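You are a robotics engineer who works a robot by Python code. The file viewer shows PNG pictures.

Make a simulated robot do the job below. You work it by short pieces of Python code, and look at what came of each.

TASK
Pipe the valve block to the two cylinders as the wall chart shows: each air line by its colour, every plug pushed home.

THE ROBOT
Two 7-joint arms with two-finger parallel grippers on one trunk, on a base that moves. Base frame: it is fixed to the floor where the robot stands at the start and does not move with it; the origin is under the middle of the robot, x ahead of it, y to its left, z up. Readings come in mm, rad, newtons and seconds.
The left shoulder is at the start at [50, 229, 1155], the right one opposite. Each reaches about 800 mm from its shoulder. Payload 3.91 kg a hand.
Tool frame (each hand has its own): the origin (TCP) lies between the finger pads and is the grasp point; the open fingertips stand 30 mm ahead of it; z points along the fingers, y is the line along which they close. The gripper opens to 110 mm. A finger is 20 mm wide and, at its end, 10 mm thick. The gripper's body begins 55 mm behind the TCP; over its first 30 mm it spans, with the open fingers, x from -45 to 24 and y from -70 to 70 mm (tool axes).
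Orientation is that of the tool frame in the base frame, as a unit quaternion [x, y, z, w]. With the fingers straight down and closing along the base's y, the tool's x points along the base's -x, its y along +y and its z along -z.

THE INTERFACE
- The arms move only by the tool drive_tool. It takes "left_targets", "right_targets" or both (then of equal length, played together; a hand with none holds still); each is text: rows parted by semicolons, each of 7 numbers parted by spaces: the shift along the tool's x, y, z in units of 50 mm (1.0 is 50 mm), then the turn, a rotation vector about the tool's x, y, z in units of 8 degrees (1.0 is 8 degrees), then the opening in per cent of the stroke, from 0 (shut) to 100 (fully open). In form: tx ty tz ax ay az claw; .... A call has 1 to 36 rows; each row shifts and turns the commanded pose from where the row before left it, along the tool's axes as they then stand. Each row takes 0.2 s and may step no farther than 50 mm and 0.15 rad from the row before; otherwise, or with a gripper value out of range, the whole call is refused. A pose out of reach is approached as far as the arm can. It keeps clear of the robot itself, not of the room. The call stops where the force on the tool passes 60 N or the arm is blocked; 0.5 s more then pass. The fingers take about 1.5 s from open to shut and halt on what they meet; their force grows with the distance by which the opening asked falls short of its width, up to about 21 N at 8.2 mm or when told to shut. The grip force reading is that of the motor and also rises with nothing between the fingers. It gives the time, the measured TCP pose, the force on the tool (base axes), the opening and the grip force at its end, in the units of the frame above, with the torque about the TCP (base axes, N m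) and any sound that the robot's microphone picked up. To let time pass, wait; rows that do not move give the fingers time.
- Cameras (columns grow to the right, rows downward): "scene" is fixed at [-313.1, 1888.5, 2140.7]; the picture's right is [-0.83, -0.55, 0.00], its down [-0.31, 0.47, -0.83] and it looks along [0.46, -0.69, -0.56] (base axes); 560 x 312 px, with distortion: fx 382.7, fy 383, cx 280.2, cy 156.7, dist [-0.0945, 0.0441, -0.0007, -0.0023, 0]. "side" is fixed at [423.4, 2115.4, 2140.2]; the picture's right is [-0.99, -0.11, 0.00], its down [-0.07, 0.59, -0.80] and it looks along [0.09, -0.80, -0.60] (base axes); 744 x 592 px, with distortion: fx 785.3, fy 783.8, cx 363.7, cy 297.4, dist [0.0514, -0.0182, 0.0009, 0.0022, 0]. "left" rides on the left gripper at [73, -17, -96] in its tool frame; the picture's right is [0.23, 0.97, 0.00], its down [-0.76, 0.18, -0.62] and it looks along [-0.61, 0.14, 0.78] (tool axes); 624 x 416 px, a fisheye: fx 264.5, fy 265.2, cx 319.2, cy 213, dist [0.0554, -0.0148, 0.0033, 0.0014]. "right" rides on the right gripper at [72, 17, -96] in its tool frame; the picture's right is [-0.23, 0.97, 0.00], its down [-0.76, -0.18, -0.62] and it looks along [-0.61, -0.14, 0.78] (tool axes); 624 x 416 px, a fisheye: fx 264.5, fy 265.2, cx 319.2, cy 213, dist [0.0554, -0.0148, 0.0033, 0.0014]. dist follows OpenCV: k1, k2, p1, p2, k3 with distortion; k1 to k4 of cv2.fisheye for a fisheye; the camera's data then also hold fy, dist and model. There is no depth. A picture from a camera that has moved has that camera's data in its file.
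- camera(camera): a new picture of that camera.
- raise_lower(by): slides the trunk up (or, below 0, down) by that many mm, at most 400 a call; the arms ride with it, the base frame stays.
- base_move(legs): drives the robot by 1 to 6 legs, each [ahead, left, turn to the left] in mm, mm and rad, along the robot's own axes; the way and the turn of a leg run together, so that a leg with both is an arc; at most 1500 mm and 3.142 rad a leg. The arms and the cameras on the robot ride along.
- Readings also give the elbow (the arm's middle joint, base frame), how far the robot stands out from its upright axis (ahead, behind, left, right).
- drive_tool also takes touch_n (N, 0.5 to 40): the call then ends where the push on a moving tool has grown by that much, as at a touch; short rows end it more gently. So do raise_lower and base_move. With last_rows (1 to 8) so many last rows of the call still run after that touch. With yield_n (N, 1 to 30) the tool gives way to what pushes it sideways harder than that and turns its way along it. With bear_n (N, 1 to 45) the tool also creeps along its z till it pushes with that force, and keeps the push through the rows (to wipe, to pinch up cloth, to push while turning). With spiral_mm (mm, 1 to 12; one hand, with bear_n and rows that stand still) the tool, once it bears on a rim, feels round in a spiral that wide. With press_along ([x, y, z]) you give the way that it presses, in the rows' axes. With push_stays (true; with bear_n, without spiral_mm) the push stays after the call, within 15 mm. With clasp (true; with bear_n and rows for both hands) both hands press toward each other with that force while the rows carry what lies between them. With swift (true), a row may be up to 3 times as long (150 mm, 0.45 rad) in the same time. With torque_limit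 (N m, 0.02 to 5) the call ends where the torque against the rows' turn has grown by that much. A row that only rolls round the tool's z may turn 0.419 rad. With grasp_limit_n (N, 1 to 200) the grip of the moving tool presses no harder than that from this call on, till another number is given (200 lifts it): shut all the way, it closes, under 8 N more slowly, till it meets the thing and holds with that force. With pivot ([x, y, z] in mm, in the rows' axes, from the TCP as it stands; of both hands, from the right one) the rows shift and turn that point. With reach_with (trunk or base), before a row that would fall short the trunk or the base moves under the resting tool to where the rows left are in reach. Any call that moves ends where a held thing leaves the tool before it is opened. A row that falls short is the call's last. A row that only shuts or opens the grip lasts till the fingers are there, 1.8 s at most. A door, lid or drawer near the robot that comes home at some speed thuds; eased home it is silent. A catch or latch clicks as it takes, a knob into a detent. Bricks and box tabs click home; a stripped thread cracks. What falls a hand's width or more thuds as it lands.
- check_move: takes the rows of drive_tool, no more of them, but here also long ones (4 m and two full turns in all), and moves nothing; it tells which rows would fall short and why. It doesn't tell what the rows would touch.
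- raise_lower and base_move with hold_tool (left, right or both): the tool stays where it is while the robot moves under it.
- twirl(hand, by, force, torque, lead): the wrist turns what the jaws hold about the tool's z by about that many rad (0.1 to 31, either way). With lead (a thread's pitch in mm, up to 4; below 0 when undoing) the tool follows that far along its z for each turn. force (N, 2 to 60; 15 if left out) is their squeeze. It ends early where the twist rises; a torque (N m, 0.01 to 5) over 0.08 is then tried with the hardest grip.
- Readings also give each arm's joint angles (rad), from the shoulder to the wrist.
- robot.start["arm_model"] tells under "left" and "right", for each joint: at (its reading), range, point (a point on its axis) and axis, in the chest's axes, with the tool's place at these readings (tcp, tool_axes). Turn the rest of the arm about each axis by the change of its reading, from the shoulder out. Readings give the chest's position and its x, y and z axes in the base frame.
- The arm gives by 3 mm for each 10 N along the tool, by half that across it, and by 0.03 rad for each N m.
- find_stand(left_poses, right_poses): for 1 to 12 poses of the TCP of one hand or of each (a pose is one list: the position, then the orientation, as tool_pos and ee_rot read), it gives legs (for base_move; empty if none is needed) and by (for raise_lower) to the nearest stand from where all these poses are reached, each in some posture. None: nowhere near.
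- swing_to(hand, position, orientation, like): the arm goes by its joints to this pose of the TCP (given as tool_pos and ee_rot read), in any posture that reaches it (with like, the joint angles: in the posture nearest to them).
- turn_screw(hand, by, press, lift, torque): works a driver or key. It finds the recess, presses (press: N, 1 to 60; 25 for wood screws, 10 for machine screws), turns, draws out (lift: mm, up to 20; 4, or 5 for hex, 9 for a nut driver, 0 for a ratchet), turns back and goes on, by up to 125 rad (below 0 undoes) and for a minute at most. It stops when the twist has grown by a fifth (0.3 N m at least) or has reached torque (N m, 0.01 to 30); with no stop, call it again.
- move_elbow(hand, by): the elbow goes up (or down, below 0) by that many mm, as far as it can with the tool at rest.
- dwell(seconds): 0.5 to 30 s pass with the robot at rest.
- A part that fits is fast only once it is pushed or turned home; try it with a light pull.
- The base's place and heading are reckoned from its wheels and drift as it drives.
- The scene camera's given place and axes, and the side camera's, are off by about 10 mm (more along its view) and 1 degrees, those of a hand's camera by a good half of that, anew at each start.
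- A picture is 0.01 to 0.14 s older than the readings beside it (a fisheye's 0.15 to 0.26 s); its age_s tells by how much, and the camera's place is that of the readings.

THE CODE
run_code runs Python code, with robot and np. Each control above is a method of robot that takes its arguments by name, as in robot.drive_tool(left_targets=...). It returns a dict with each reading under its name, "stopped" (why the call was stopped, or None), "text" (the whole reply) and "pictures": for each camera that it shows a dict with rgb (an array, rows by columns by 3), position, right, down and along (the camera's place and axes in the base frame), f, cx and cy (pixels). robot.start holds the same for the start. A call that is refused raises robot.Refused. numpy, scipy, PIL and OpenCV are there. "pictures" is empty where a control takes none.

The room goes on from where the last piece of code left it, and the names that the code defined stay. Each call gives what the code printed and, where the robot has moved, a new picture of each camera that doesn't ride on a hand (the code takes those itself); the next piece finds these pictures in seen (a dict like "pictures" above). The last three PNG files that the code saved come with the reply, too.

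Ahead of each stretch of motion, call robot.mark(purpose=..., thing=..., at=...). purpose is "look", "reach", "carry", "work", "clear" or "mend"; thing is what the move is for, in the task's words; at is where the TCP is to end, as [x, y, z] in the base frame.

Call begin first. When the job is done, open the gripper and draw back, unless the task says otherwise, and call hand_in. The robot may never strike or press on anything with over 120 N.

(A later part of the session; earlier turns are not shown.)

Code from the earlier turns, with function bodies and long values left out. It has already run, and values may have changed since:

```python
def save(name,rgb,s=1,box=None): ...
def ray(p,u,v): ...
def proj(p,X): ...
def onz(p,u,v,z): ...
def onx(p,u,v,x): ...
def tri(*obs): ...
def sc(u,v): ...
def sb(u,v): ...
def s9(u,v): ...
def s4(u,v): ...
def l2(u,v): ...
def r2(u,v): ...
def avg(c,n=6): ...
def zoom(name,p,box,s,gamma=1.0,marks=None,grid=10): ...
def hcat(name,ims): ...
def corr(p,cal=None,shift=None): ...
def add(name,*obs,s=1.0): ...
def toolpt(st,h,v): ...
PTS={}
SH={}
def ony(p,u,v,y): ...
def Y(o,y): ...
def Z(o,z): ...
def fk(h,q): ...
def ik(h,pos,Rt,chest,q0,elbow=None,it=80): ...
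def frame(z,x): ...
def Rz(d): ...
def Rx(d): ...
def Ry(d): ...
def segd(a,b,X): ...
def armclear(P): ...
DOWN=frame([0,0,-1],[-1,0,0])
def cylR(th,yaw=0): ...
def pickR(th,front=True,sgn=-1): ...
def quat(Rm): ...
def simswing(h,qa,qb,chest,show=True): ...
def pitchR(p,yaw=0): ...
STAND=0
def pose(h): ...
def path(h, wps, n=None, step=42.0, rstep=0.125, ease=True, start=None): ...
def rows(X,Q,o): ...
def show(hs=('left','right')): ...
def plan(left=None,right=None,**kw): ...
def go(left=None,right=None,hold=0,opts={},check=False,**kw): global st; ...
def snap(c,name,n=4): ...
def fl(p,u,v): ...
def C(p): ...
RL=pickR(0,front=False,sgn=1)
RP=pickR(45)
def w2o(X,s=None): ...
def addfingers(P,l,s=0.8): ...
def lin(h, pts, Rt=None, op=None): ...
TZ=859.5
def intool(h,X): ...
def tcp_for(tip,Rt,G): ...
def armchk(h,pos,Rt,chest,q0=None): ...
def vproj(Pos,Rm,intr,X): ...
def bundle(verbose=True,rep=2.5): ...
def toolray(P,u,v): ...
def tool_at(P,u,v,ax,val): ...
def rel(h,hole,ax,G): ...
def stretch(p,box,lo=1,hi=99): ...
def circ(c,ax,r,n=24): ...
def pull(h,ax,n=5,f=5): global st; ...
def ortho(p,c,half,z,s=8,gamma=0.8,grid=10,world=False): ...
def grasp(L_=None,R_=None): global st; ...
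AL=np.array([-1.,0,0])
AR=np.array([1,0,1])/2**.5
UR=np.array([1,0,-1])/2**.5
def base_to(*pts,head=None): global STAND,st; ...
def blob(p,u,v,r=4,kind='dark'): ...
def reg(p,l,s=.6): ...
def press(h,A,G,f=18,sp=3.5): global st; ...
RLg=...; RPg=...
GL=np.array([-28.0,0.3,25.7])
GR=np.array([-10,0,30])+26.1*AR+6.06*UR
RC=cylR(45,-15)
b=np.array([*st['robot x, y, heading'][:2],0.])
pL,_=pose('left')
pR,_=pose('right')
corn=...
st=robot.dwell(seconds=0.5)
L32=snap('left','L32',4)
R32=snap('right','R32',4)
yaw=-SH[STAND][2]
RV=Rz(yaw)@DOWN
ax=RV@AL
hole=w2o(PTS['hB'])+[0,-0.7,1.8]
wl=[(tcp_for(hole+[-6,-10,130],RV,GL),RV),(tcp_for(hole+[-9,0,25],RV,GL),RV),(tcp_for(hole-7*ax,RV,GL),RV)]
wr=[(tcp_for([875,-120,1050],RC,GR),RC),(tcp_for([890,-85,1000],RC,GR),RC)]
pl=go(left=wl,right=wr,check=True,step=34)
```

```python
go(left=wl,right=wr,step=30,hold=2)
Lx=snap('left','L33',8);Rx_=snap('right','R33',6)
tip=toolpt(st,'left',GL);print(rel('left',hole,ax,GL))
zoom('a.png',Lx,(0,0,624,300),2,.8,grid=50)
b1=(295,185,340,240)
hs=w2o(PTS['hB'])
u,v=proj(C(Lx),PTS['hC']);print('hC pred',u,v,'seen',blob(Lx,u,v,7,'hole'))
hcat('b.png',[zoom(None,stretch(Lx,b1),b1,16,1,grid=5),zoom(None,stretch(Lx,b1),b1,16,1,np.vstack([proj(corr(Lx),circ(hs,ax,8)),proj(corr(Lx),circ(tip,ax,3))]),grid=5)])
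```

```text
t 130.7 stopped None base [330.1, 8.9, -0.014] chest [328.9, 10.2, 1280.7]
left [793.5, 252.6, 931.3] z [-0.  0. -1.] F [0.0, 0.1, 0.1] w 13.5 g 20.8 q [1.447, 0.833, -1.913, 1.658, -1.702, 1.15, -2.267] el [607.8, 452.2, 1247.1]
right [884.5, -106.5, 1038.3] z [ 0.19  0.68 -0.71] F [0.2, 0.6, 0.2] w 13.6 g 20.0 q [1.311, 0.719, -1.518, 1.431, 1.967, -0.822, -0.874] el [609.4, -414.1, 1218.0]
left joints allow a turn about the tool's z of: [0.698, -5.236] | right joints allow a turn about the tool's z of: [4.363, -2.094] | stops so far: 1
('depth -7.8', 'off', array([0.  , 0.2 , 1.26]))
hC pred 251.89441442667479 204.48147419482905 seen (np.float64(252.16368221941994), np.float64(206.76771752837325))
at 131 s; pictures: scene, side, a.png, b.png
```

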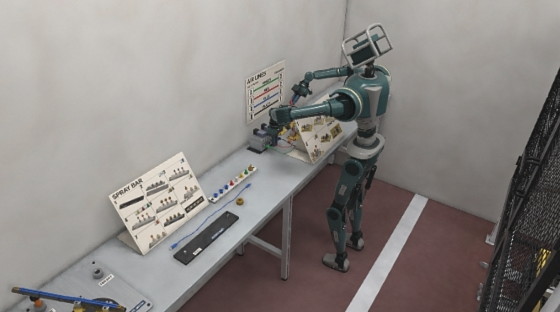

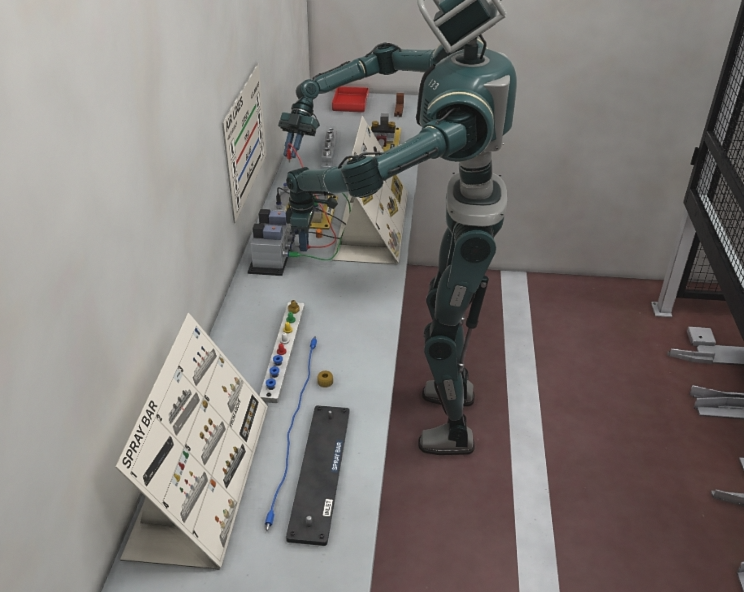

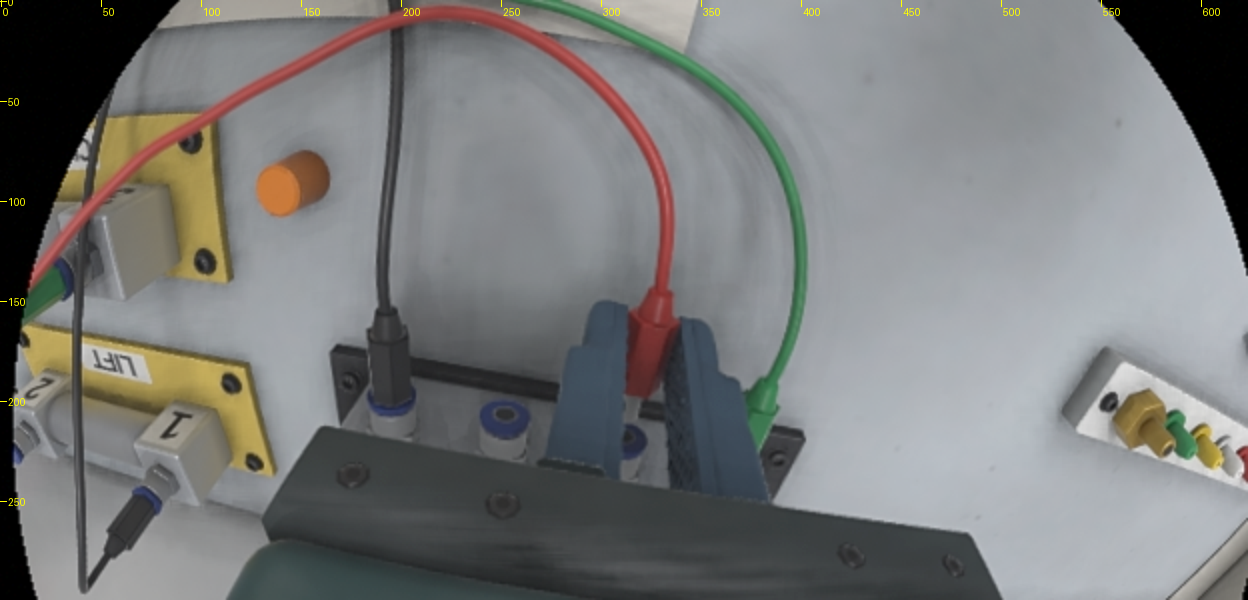

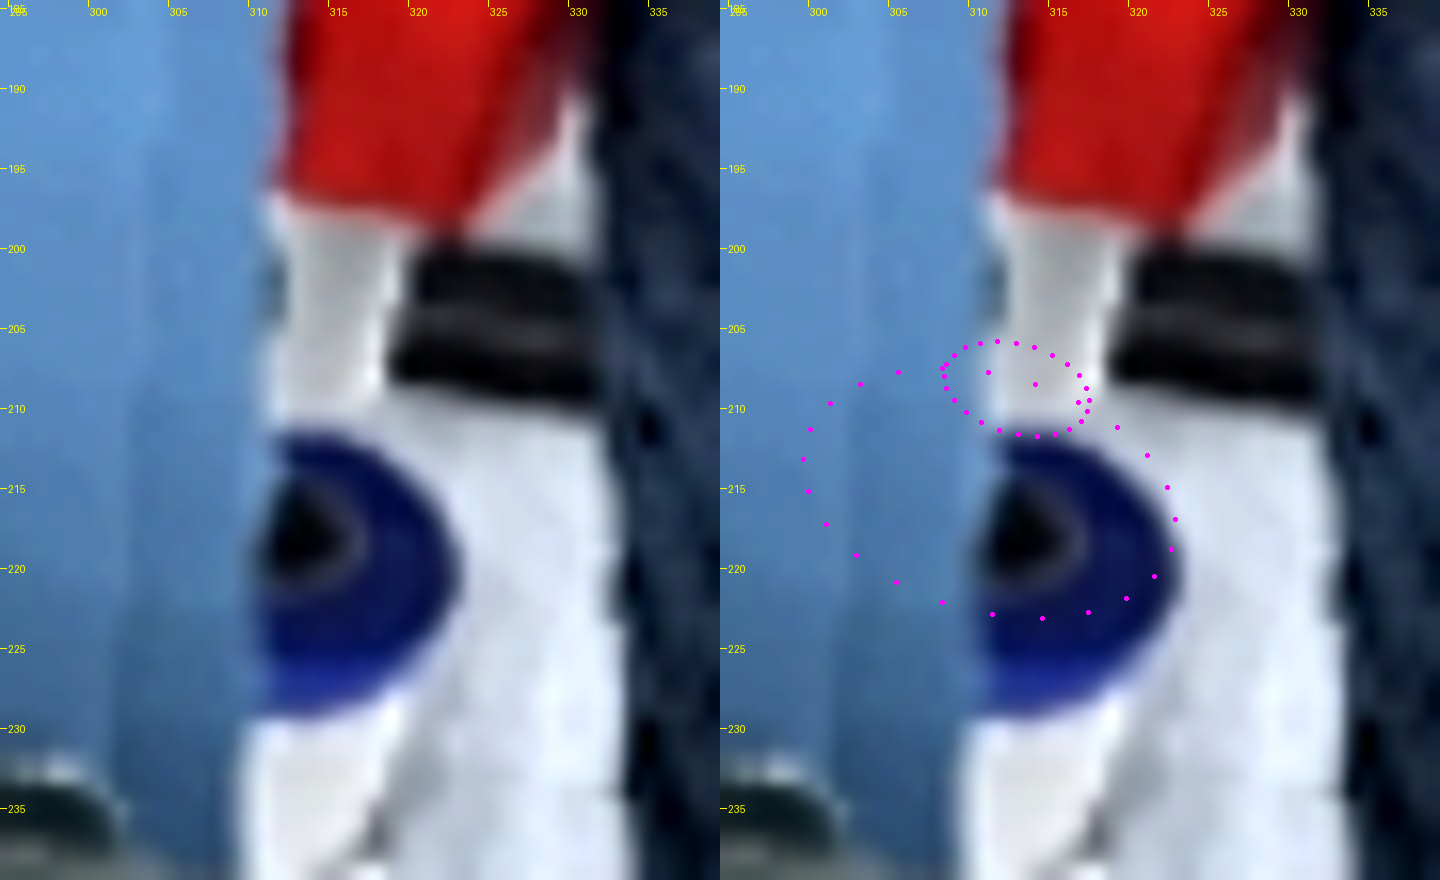

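```python
robot.mark(purpose='work',thing='red air line, plug into valve port B',at=[float(v) for v in tcp_for(hole+14*ax,RV,GL)])
p,Rm=pose('left')
st=robot.drive_tool(left_targets=lin('left',[p+4.5*ax+[0,0.8,-0.2]]));print(rel('left',hole,ax,GL))
press('left',AL,GL)
Lx=snap('left','L34',4)
zoom('a.png',Lx,(285,140,355,240),8,.6)
```

```text
('depth -4.3', 'off', array([ 0.03,  1.9 , -0.74]))
t 134.9 stopped stopped in row 2 (left hand): it sank and bears again, or is held from two sides; the commanded pose is now the measured one base [330.3, 9.0, -0.016] chest [328.5, 10.3, 1280.7]
left [816.2, 253.8, 930.3] z [-0.02  0.01 -1.  ] F [-3.2, 1.9, 1.2] w 13.5 g 20.7 q [1.433, 0.771, -1.89, 1.529, -1.646, 1.173, -2.347] el [619.1, 434.7, 1243.5]
left joints allow a turn about the tool's z of: [0.524, -5.411] | the left tool went since the first touch: [9.4, -0.1, 0.2] | heard: snap | stops so far: 1 | stopped in row 2 (left hand): it sank and bears again, or is held from two sides; the commanded pose is now the measured one
('depth 14.3', 'off', array([ 0.03,  1.83, -0.35])) [0.05, 0.06, 0.06]
at 135 s; pictures: scene, side, a.png
```

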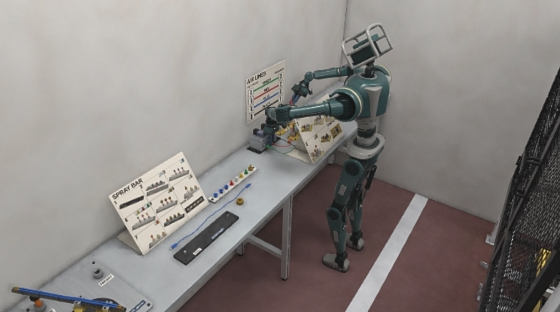

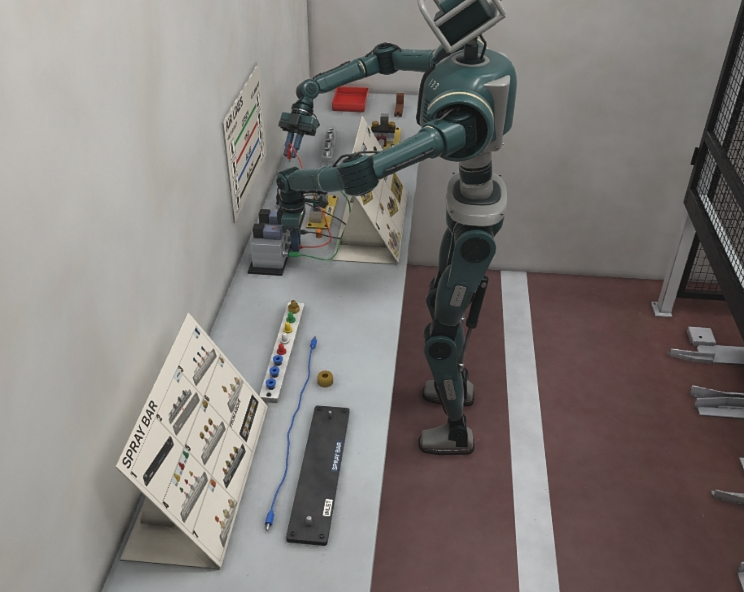

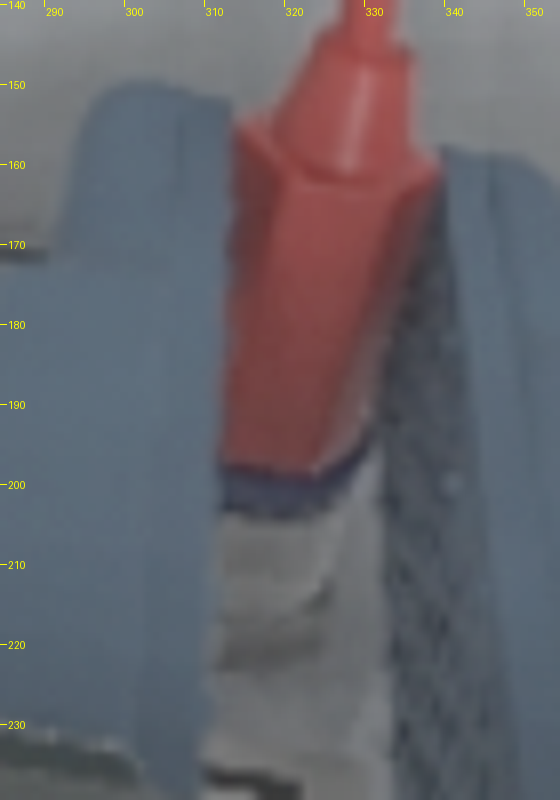

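```python
p0=pose('left')[0]
pull('left',ax)
held=st['stopped'] is not None and abs((pose('left')[0]-p0)@ax)<1.5
if held:
    robot.mark(purpose='clear',thing='red air line, valve port B',at=[812,255,1110])
    p,Rm=pose('left')
    st=robot.drive_tool(left_targets=lin('left',[p],None,26))
    hole=w2o(PTS['h2'])+[0,0.3,0];ax=np.array([0,0,-1.])
    robot.mark(purpose='carry',thing='red air line, plug for cylinder port 2',at=[float(v) for v in tcp_for(hole-8*ax,RC,GR)])
    wl=[(p+[-3,0,45],RV),([812,255,1110],RV,32)]
    wr=[(tcp_for(hole+[-1,0,35],RC,GR),RC),(tcp_for(hole+[0,0,9],RC,GR),RC)]
    go(left=wl,right=wr,step=30,hold=2)
    Lx=snap('left','L35',8);Rx_=snap('right','R35',8)
    tip=toolpt(st,'right',GR);print(rel('right',hole,ax,GR))
    zoom('a.png',Lx,(0,0,624,300),2,.8,grid=50)
    b=(280,110,360,190);u,v=proj(corr(Lx),hole).astype(int);b2=(u-35,v-25,u+20,v+30)
    hcat('b.png',[zoom(None,Rx_,b,10,.7,np.vstack([proj(corr(Rx_),circ(hole,ax,8)),proj(corr(Rx_),circ(tip,ax,3))])),zoom(None,Lx,b2,14,.7,np.vstack([proj(corr(Lx),circ(hole,ax,8)),proj(corr(Lx),[tip-ax*k for k in (0,14,38)])]),grid=5)])
```

```text
t 136.4 stopped stopped in row 5 (left hand): the force on the tool changed by as much as was asked; the commanded pose now lies on the row's line, as far along as the tool got base [330.0, 8.9, -0.014] chest [328.9, 10.2, 1280.7]
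left [816.1, 253.8, 930.2] z [-0.02  0.01 -1.  ] F [0.9, -0.6, 0.5] w 13.5 g 20.4 q [1.433, 0.775, -1.888, 1.534, -1.651, 1.169, -2.344] el [618.2, 441.1, 1246.0]
left joints allow a turn about the tool's z of: [0.524, -5.411] | stops so far: 1 | stopped in row 5 (left hand): the force on the tool changed by as much as was asked; the commanded pose now lies on the row's line, as far along as the tool got
moved -0.09998937610484382
t 138.9 stopped None base [330.1, 8.9, -0.014] chest [328.9, 10.1, 1280.6]
left [814.9, 257.3, 1109.0] z [ 0.  0. -1.] F [-0.6, 0.3, -0.1] w 31.8 g 0.0 q [1.726, 0.885, -1.726, 1.693, -1.478, 1.524, -2.346] el [590.9, 462.5, 1309.5]
right [896.6, -104.8, 969.0] z [ 0.18  0.68 -0.71] F [0.5, 0.4, -1.0] w 13.6 g 20.2 q [1.171, 0.616, -1.484, 1.241, 1.976, -0.798, -1.03] el [618.7, -386.9, 1180.3]
left joints allow a turn about the tool's z of: [0.524, -5.411] | right joints allow a turn about the tool's z of: [4.363, -1.92] | stops so far: 1
('depth -8.3', 'off', array([-2.9 , -1.36,  0.  ]))
at 139 s; pictures: scene, side, a.png, b.png
```

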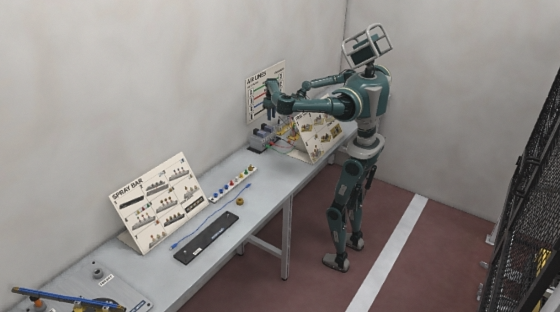

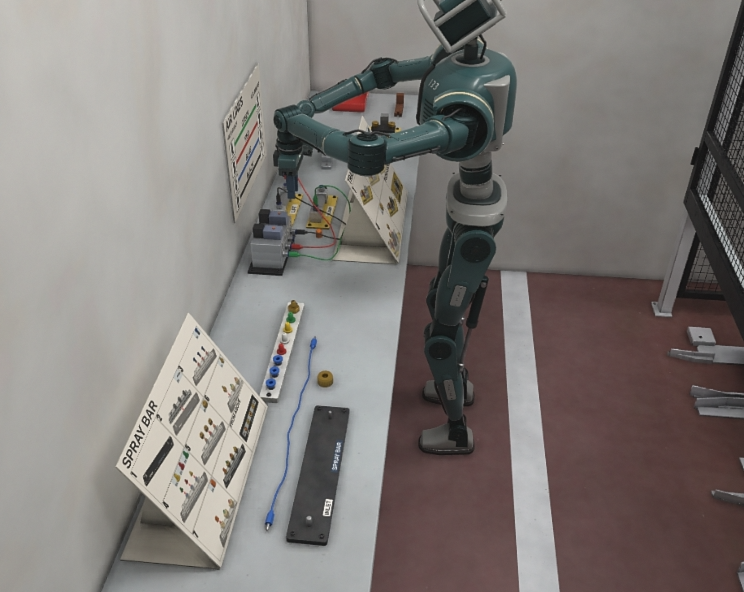

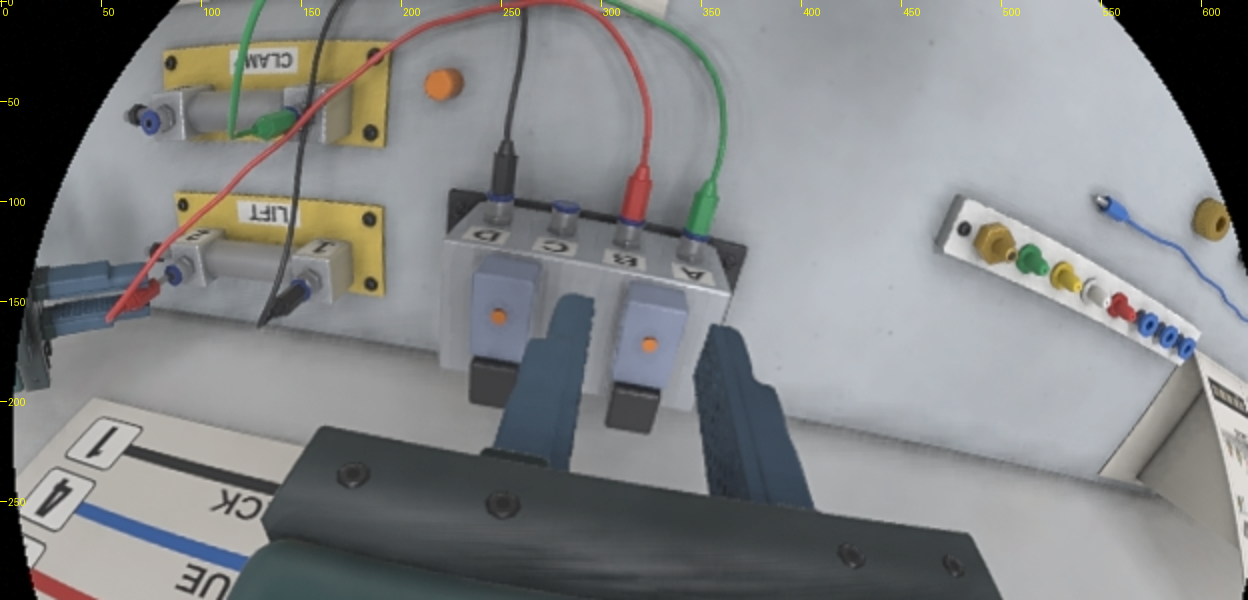

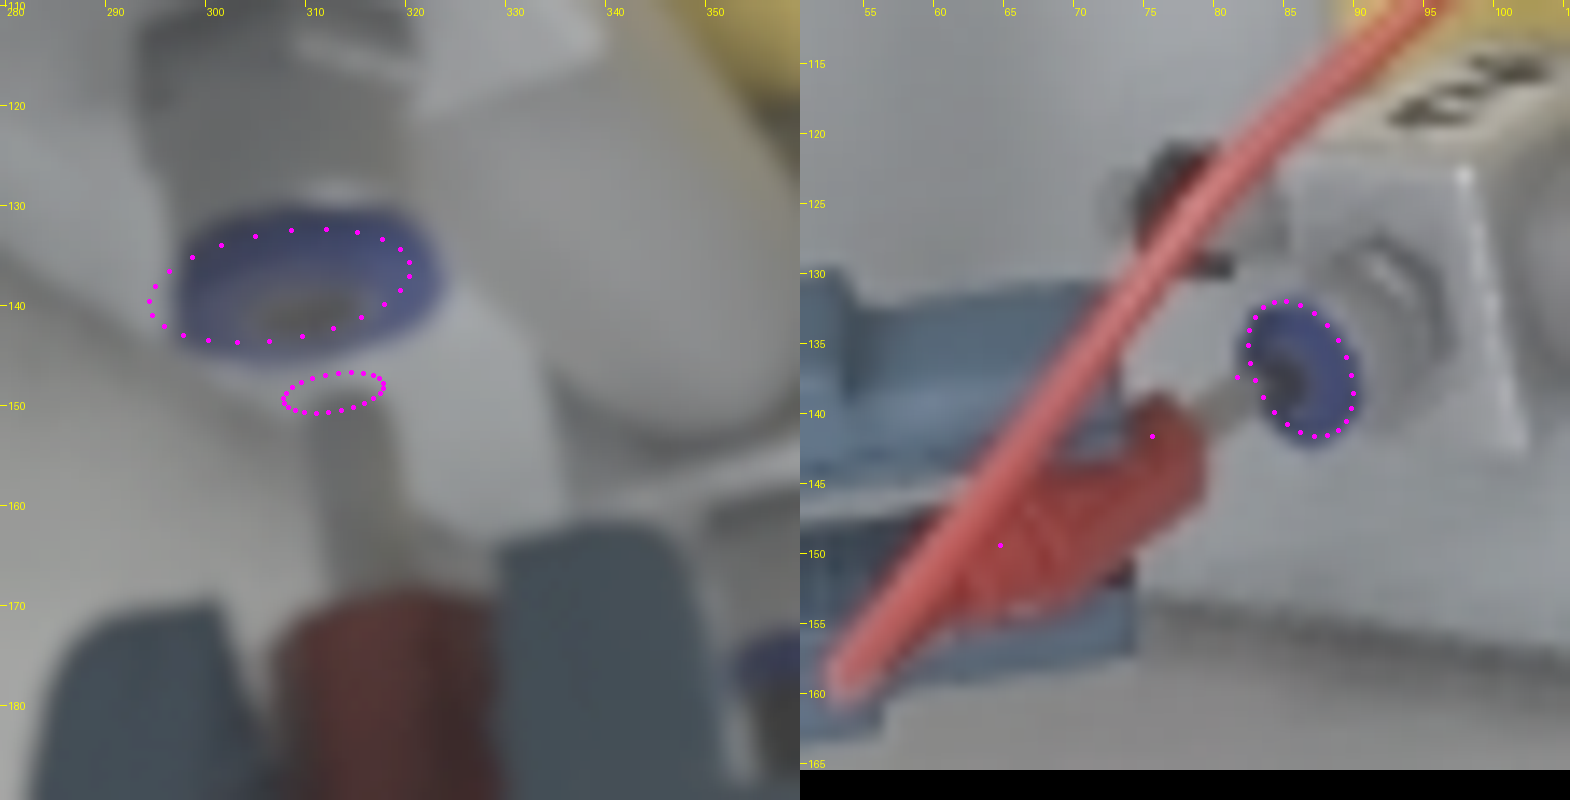

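```python
robot.mark(purpose='work',thing='red air line, plug into cylinder port 2',at=[float(v) for v in tcp_for(hole+13*ax,RC,GR)])
p,Rm=pose('right')
st=robot.drive_tool(right_targets=lin('right',[p+[1.6,1.3,-4]]));print(rel('right',hole,ax,GR))
press('right',AR,GR)
Rx_=snap('right','R36',4)
zoom('a.png',Rx_,(280,130,360,230),8,.6)
```

```text
('depth -4.7', 'off', array([-0.4 ,  1.54,  0.  ]))
t 142.9 stopped stopped in row 2 (right hand): it sank and bears again, or is held from two sides; the commanded pose is now the measured one base [330.1, 9.0, -0.014] chest [328.5, 10.0, 1280.4]
right [899.4, -103.7, 947.9] z [ 0.18  0.69 -0.7 ] F [-1.7, -0.4, 1.7] w 13.6 g 20.3 q [1.11, 0.586, -1.44, 1.173, 1.997, -0.796, -1.114] el [617.1, -377.3, 1162.7]
right joints allow a turn about the tool's z of: [4.538, -1.92] | the right tool went since the first touch: [0.1, -0.8, -9.9] | heard: snap | stops so far: 1 | stopped in row 2 (right hand): it sank and bears again, or is held from two sides; the commanded pose is now the measured one
('depth 12.4', 'off', array([0.14, 0.58, 0.  ])) [0.04, 0.08, 0.09]
at 143 s; pictures: scene, side, a.png
```

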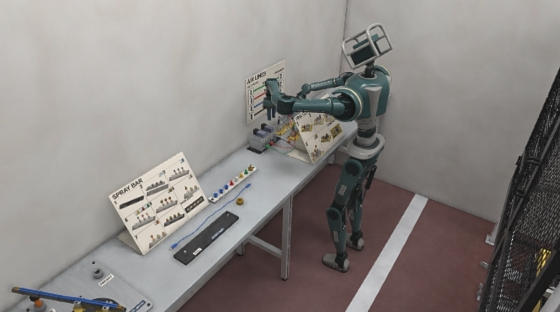

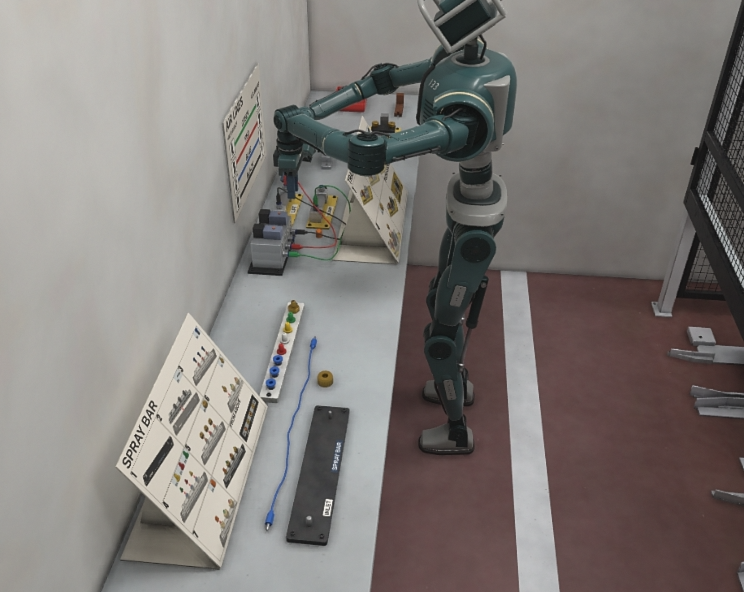

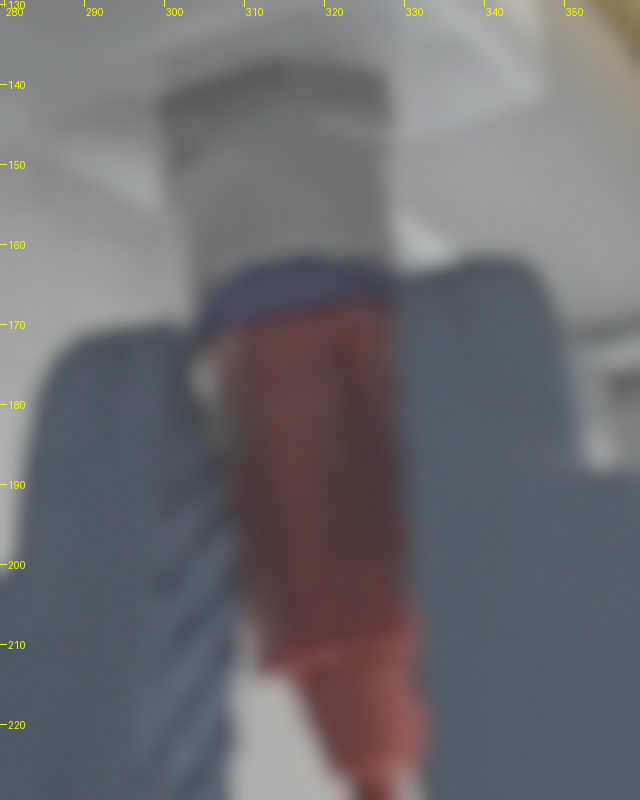

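```python
p0=pose('right')[0]
pull('right',ax)
held=st['stopped'] is not None and abs((pose('right')[0]-p0)@ax)<1.5
if held:
    robot.mark(purpose='clear',thing='red air line, cylinder port 2',at=[878,-235,1100])
    p,Rm=pose('right')
    st=robot.drive_tool(right_targets=lin('right',[p],None,30))
    wr=[(p-45*Rm[:,2]+[0,0,8],Rm),([882,-190,1060],Rz(-8)@cylR(70)),([878,-235,1100],Rz(-0.8)@pickR(40),32)]
    wl=[([820,264,1110],RLg,32)]
    go(left=wl,right=wr,check=True)
    go(left=wl,right=wr);print(st['stands out'])
    Rx_=snap('right','R37',4)
    zoom('b.png',Rx_,(0,0,624,300),2,.8,grid=50)
```

```text
t 144.5 stopped stopped in row 5 (right hand): the force on the tool changed by as much as was asked; the commanded pose now lies on the row's line, as far along as the tool got base [330.0, 8.9, -0.016] chest [328.7, 9.9, 1280.7]
right [899.6, -103.4, 948.1] z [ 0.18  0.69 -0.7 ] F [-3.5, -2.2, -2.0] w 13.6 g 19.9 q [1.115, 0.583, -1.443, 1.173, 1.984, -0.799, -1.1] el [613.5, -380.8, 1167.7]
right joints allow a turn about the tool's z of: [4.538, -1.92] | stops so far: 1 | stopped in row 5 (right hand): the force on the tool changed by as much as was asked; the commanded pose now lies on the row's line, as far along as the tool got
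moved -0.20000000000004547
every row is in reach
t 149.7 stopped None base [330.1, 8.9, -0.014] chest [328.9, 8.8, 1273.4]
left [820.8, 262.4, 1109.4] z [ 0.  0. -1.] F [-0.9, 0.9, -0.8] w 31.8 g 0.0 q [1.782, 0.883, -1.775, 1.667, -1.44, 1.52, -0.801] el [595.9, 459.2, 1310.5]
right [878.4, -237.5, 1098.9] z [-0.01 -0.64 -0.77] F [-0.5, 0.9, -0.5] w 31.9 g 0.0 q [1.752, 0.356, -1.974, 1.262, 1.388, -1.824, -0.731] el [668.1, -314.9, 1317.9]
left joints allow a turn about the tool's z of: [2.094, -3.84] | right joints allow a turn about the tool's z of: [3.665, -2.269] | stops so far: 1
[609.0, 295.0, 523.0, 393.0]
at 150 s; pictures: scene, side, b.png
```

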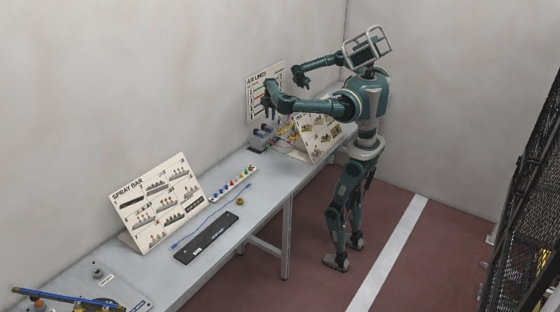

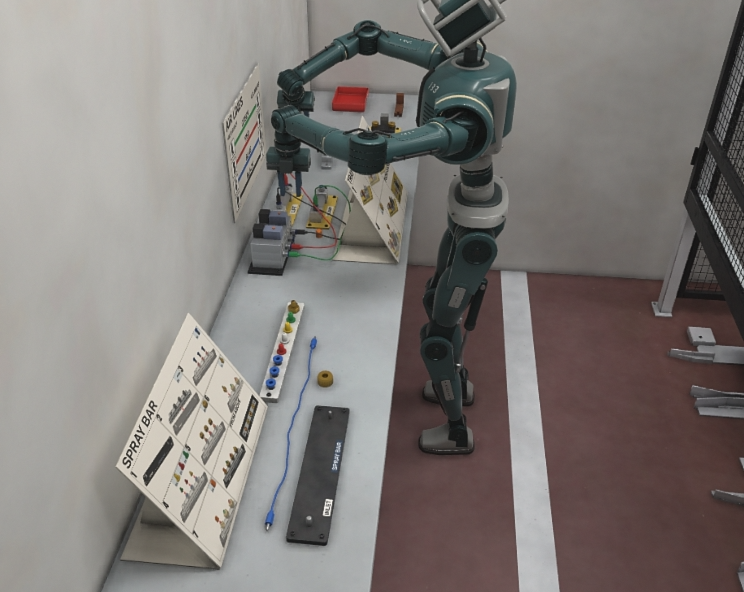

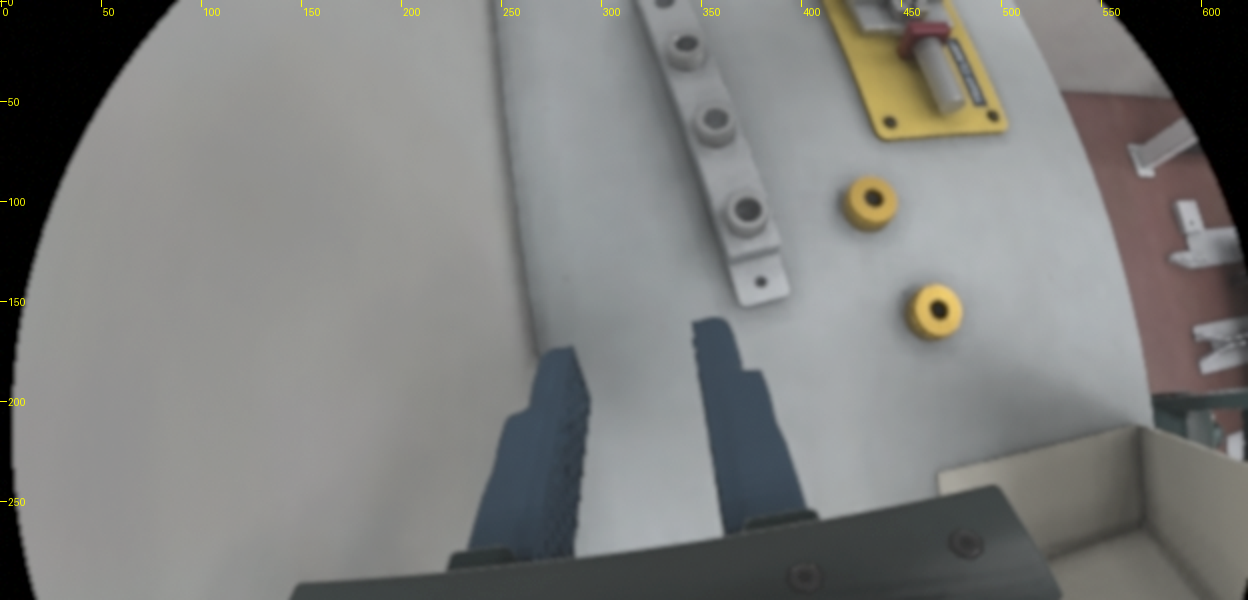

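```python
robot.mark(purpose='reach',thing='blue air line',at=[705,1163,890])
base_to((212,320),(212,900))
st=robot.dwell(seconds=0.5)
L38=snap('left','L38',6);R38=snap('right','R38',6)
zoom('b.png',L38,(0,0,624,300),2,.8,grid=50);zoom('c.png',R38,(0,0,624,300),2,.8,grid=50)
hcat('a.png',[ortho(L38,[715,1165],(75,60),865.6,6),ortho(R38,[715,630],(75,60),865.6,6)])
```

```text
t 158.2 stopped None base [221.2, 898.0, -0.024] chest [220.4, 897.1, 1272.9]
left [715.0, 1147.4, 1109.5] z [-0. -0. -1.] F [0.1, -1.2, 0.0] w 31.8 g 0.0 q [1.782, 0.881, -1.775, 1.663, -1.44, 1.52, -0.805] el [490.4, 1344.2, 1311.0]
right [767.9, 645.3, 1097.2] z [-0.01 -0.63 -0.77] F [0.5, -0.8, 0.9] w 31.9 g 0.0 q [1.752, 0.358, -1.974, 1.264, 1.388, -1.824, -0.731] el [556.2, 569.4, 1319.7]
stops so far: 1
[609.0, 295.0, 523.0, 393.0]
at 159 s; pictures: scene, side, b.png, c.png, a.png
```

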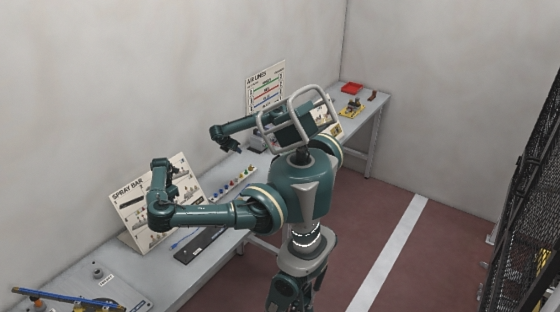

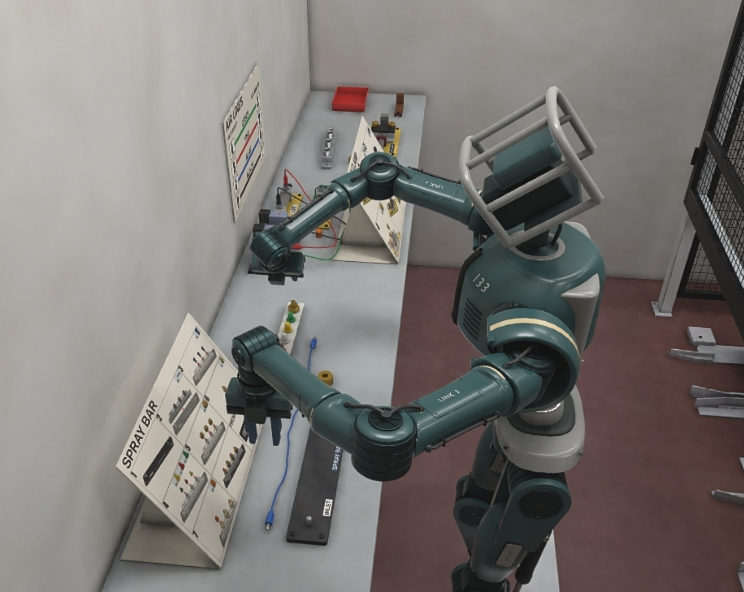

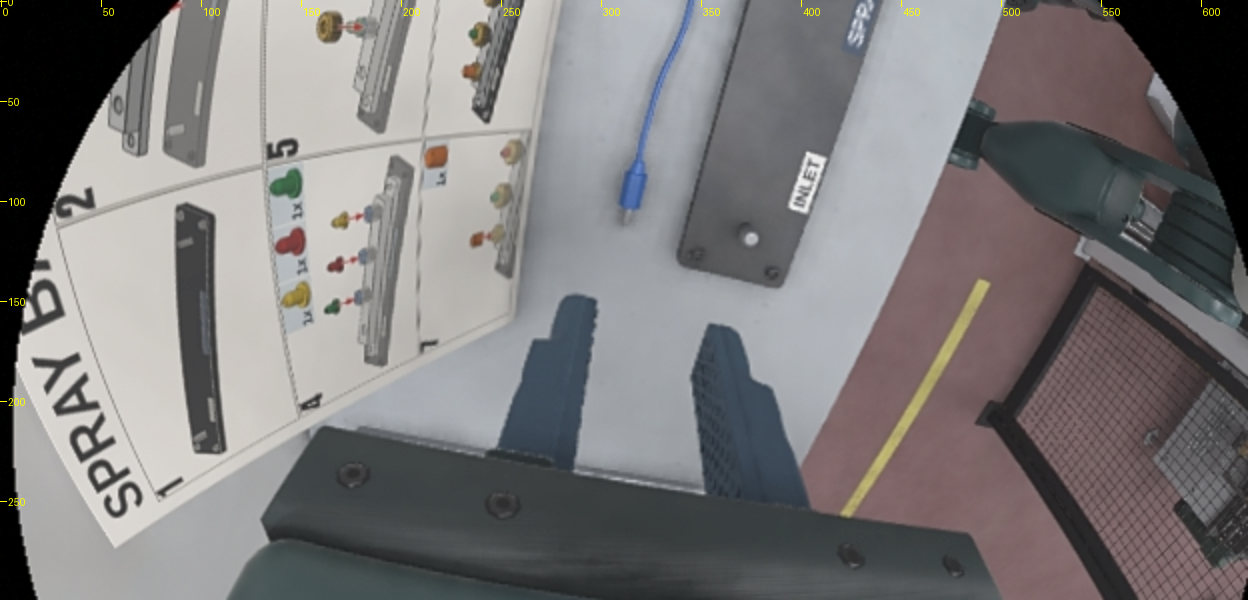

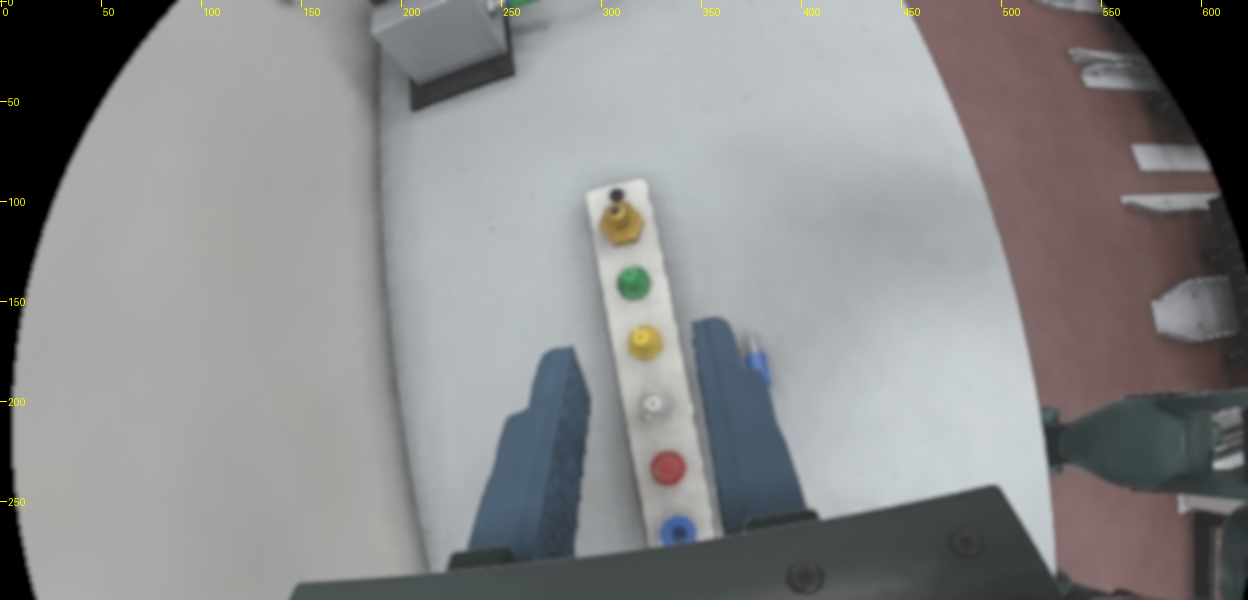

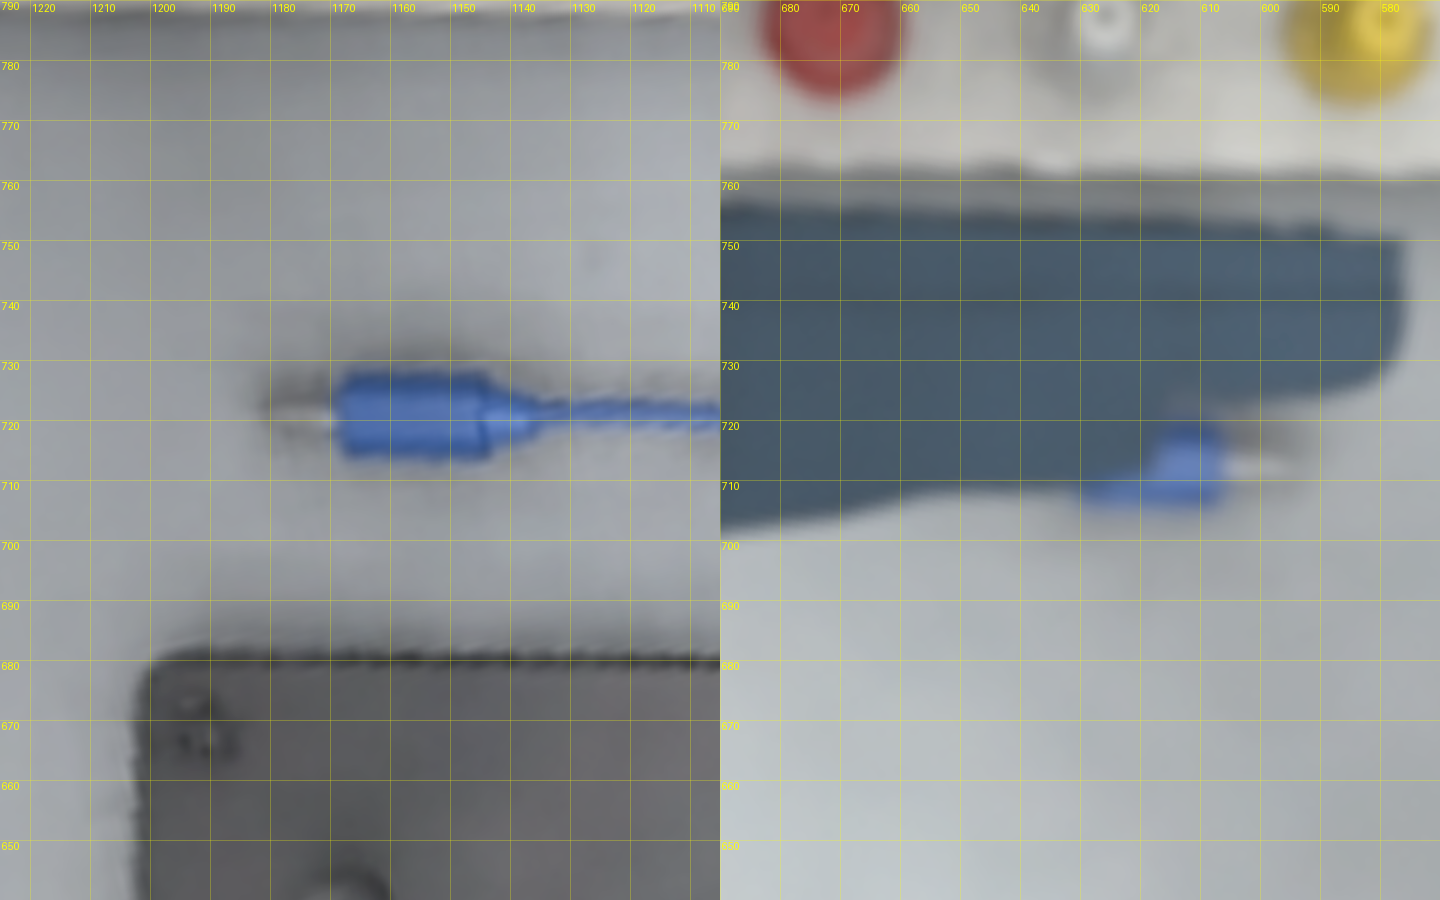

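```python
RLg=Rz(-1)@RL;RPg=Rz(-1)@RP
wl=[([721,1152.7,TZ+30+18],RLg,32)];wr=[([712,638,TZ+28.3+75],RPg,32),([710,634.6,TZ+28.3+18],RPg,32)]
go(left=wl,right=wr,hold=2)
Lx=snap('left','L39',4);Rx_=snap('right','R39',4)
hcat('a.png',[ortho(Lx,[721,1157],35,865.6,10),ortho(Rx_,[712,617],35,865.6,10)])
zoom('b.png',Rx_,(0,0,624,300),2,.8,grid=50)
```

```text
t 160.8 stopped None base [221.2, 898.0, -0.024] chest [220.7, 897.6, 1275.7]
left [721.2, 1151.4, 904.9] z [ 0.  0. -1.] F [0.0, -0.4, 0.6] w 31.8 g 0.1 q [1.412, 0.766, -1.92, 1.463, -1.642, 1.105, -0.834] el [512.8, 1321.6, 1232.2]
right [709.5, 636.0, 905.9] z [-0.01 -0.71 -0.71] F [0.5, 0.0, -0.6] w 31.9 g 0.1 q [1.408, 0.311, -2.133, 1.267, 1.196, -1.63, -0.463] el [561.1, 579.9, 1217.1]
left joints allow a turn about the tool's z of: [2.094, -3.84] | right joints allow a turn about the tool's z of: [3.84, -2.443] | stops so far: 1
at 161 s; pictures: scene, side, a.png, b.png
```

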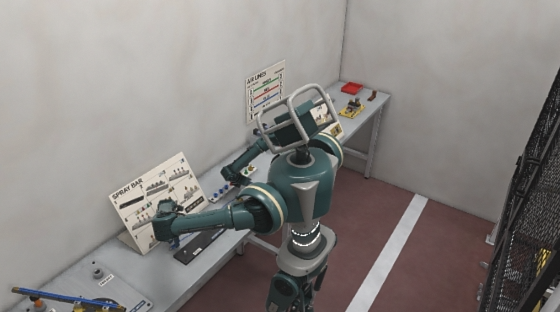

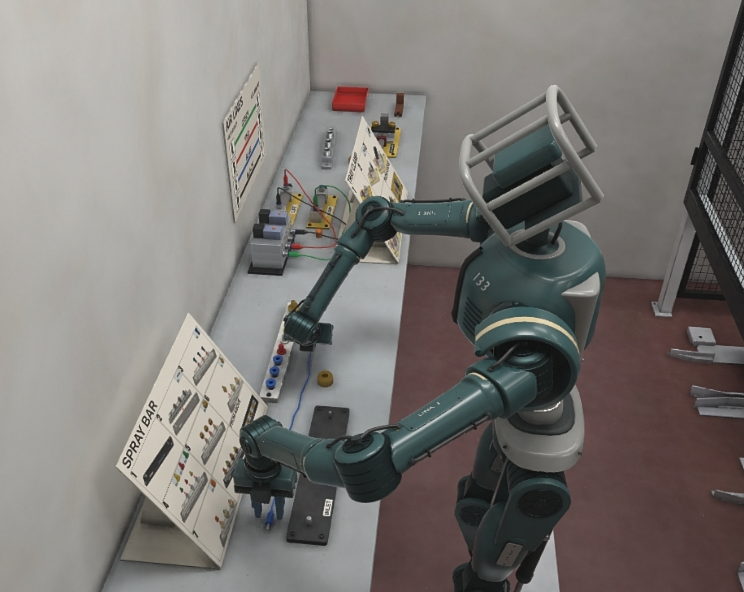

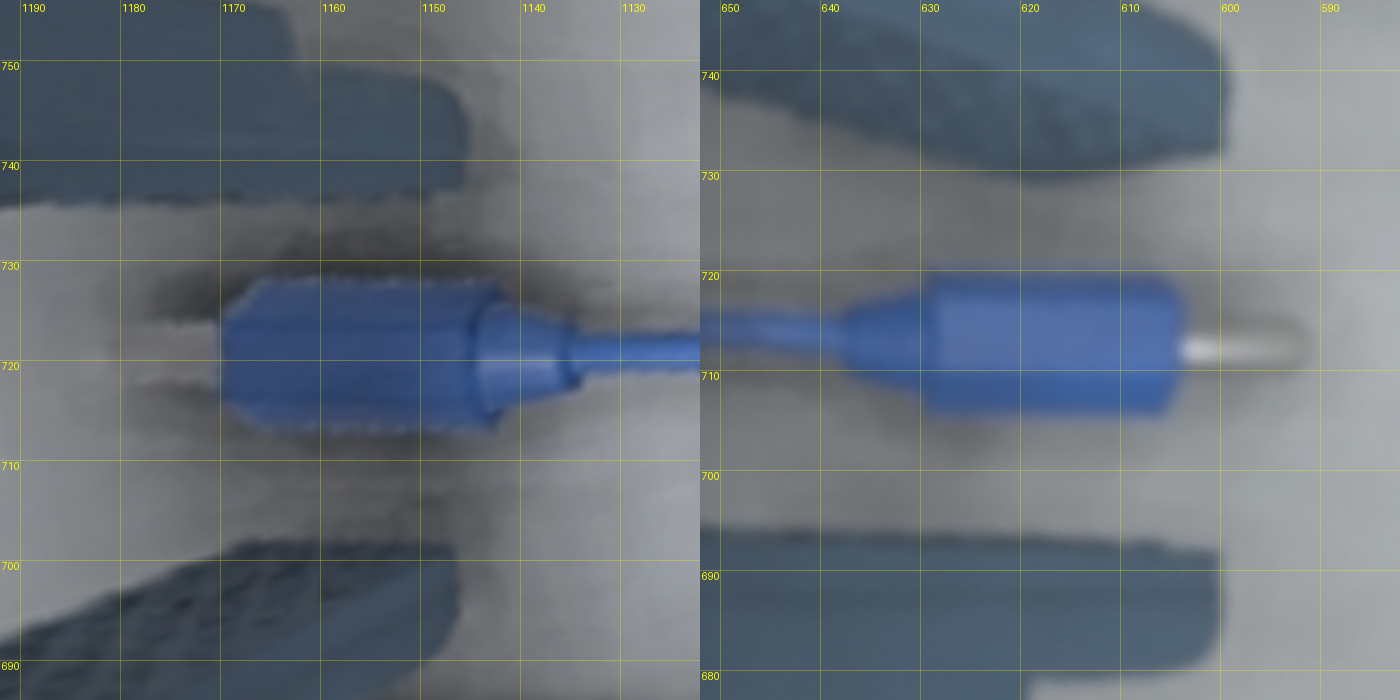

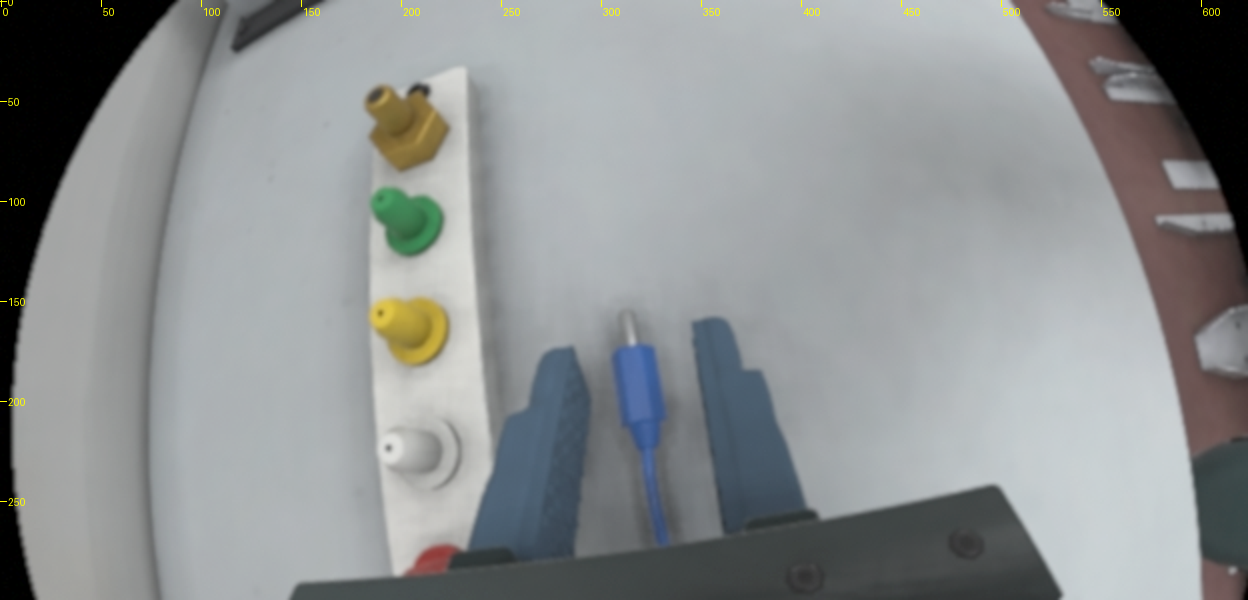

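```python
XL=pose('left')[0]+[-0.5,-0.5,-15.6];XR=pose('right')[0]+[1.2,-2.0,-17.4]
grasp((XL,RLg),(XR,RPg))
print(toolpt(st,'left',[0,0,30]),toolpt(st,'right',[-10,0,30]))
Lx=snap('left','L40',4);Rx_=snap('right','R40',4)
hcat('a.png',[zoom(None,Lx,(270,110,370,240),7,.6),zoom(None,Rx_,(270,130,370,260),7,.6)])
```

```text
t 163.2 stopped None base [221.2, 898.0, -0.024] chest [220.7, 897.6, 1275.7]
left [720.4, 1151.8, 891.7] z [-0. -0. -1.] F [0.7, 0.1, -0.5] w 13.8 g 21.1 q [1.388, 0.756, -1.922, 1.44, -1.651, 1.082, -0.827] el [515.9, 1318.4, 1225.6]
right [711.2, 633.2, 888.8] z [-0.01 -0.71 -0.71] F [0.7, -0.3, 1.5] w 13.8 g 20.5 q [1.37, 0.293, -2.136, 1.213, 1.18, -1.606, -0.471] el [554.7, 585.8, 1204.6]
left joints allow a turn about the tool's z of: [2.094, -3.84] | right joints allow a turn about the tool's z of: [4.538, -2.443] | stops so far: 1
[ 720.27 1151.76  861.7 ] [711.03 619.07 860.51]
at 163 s; pictures: scene, side, a.png
```

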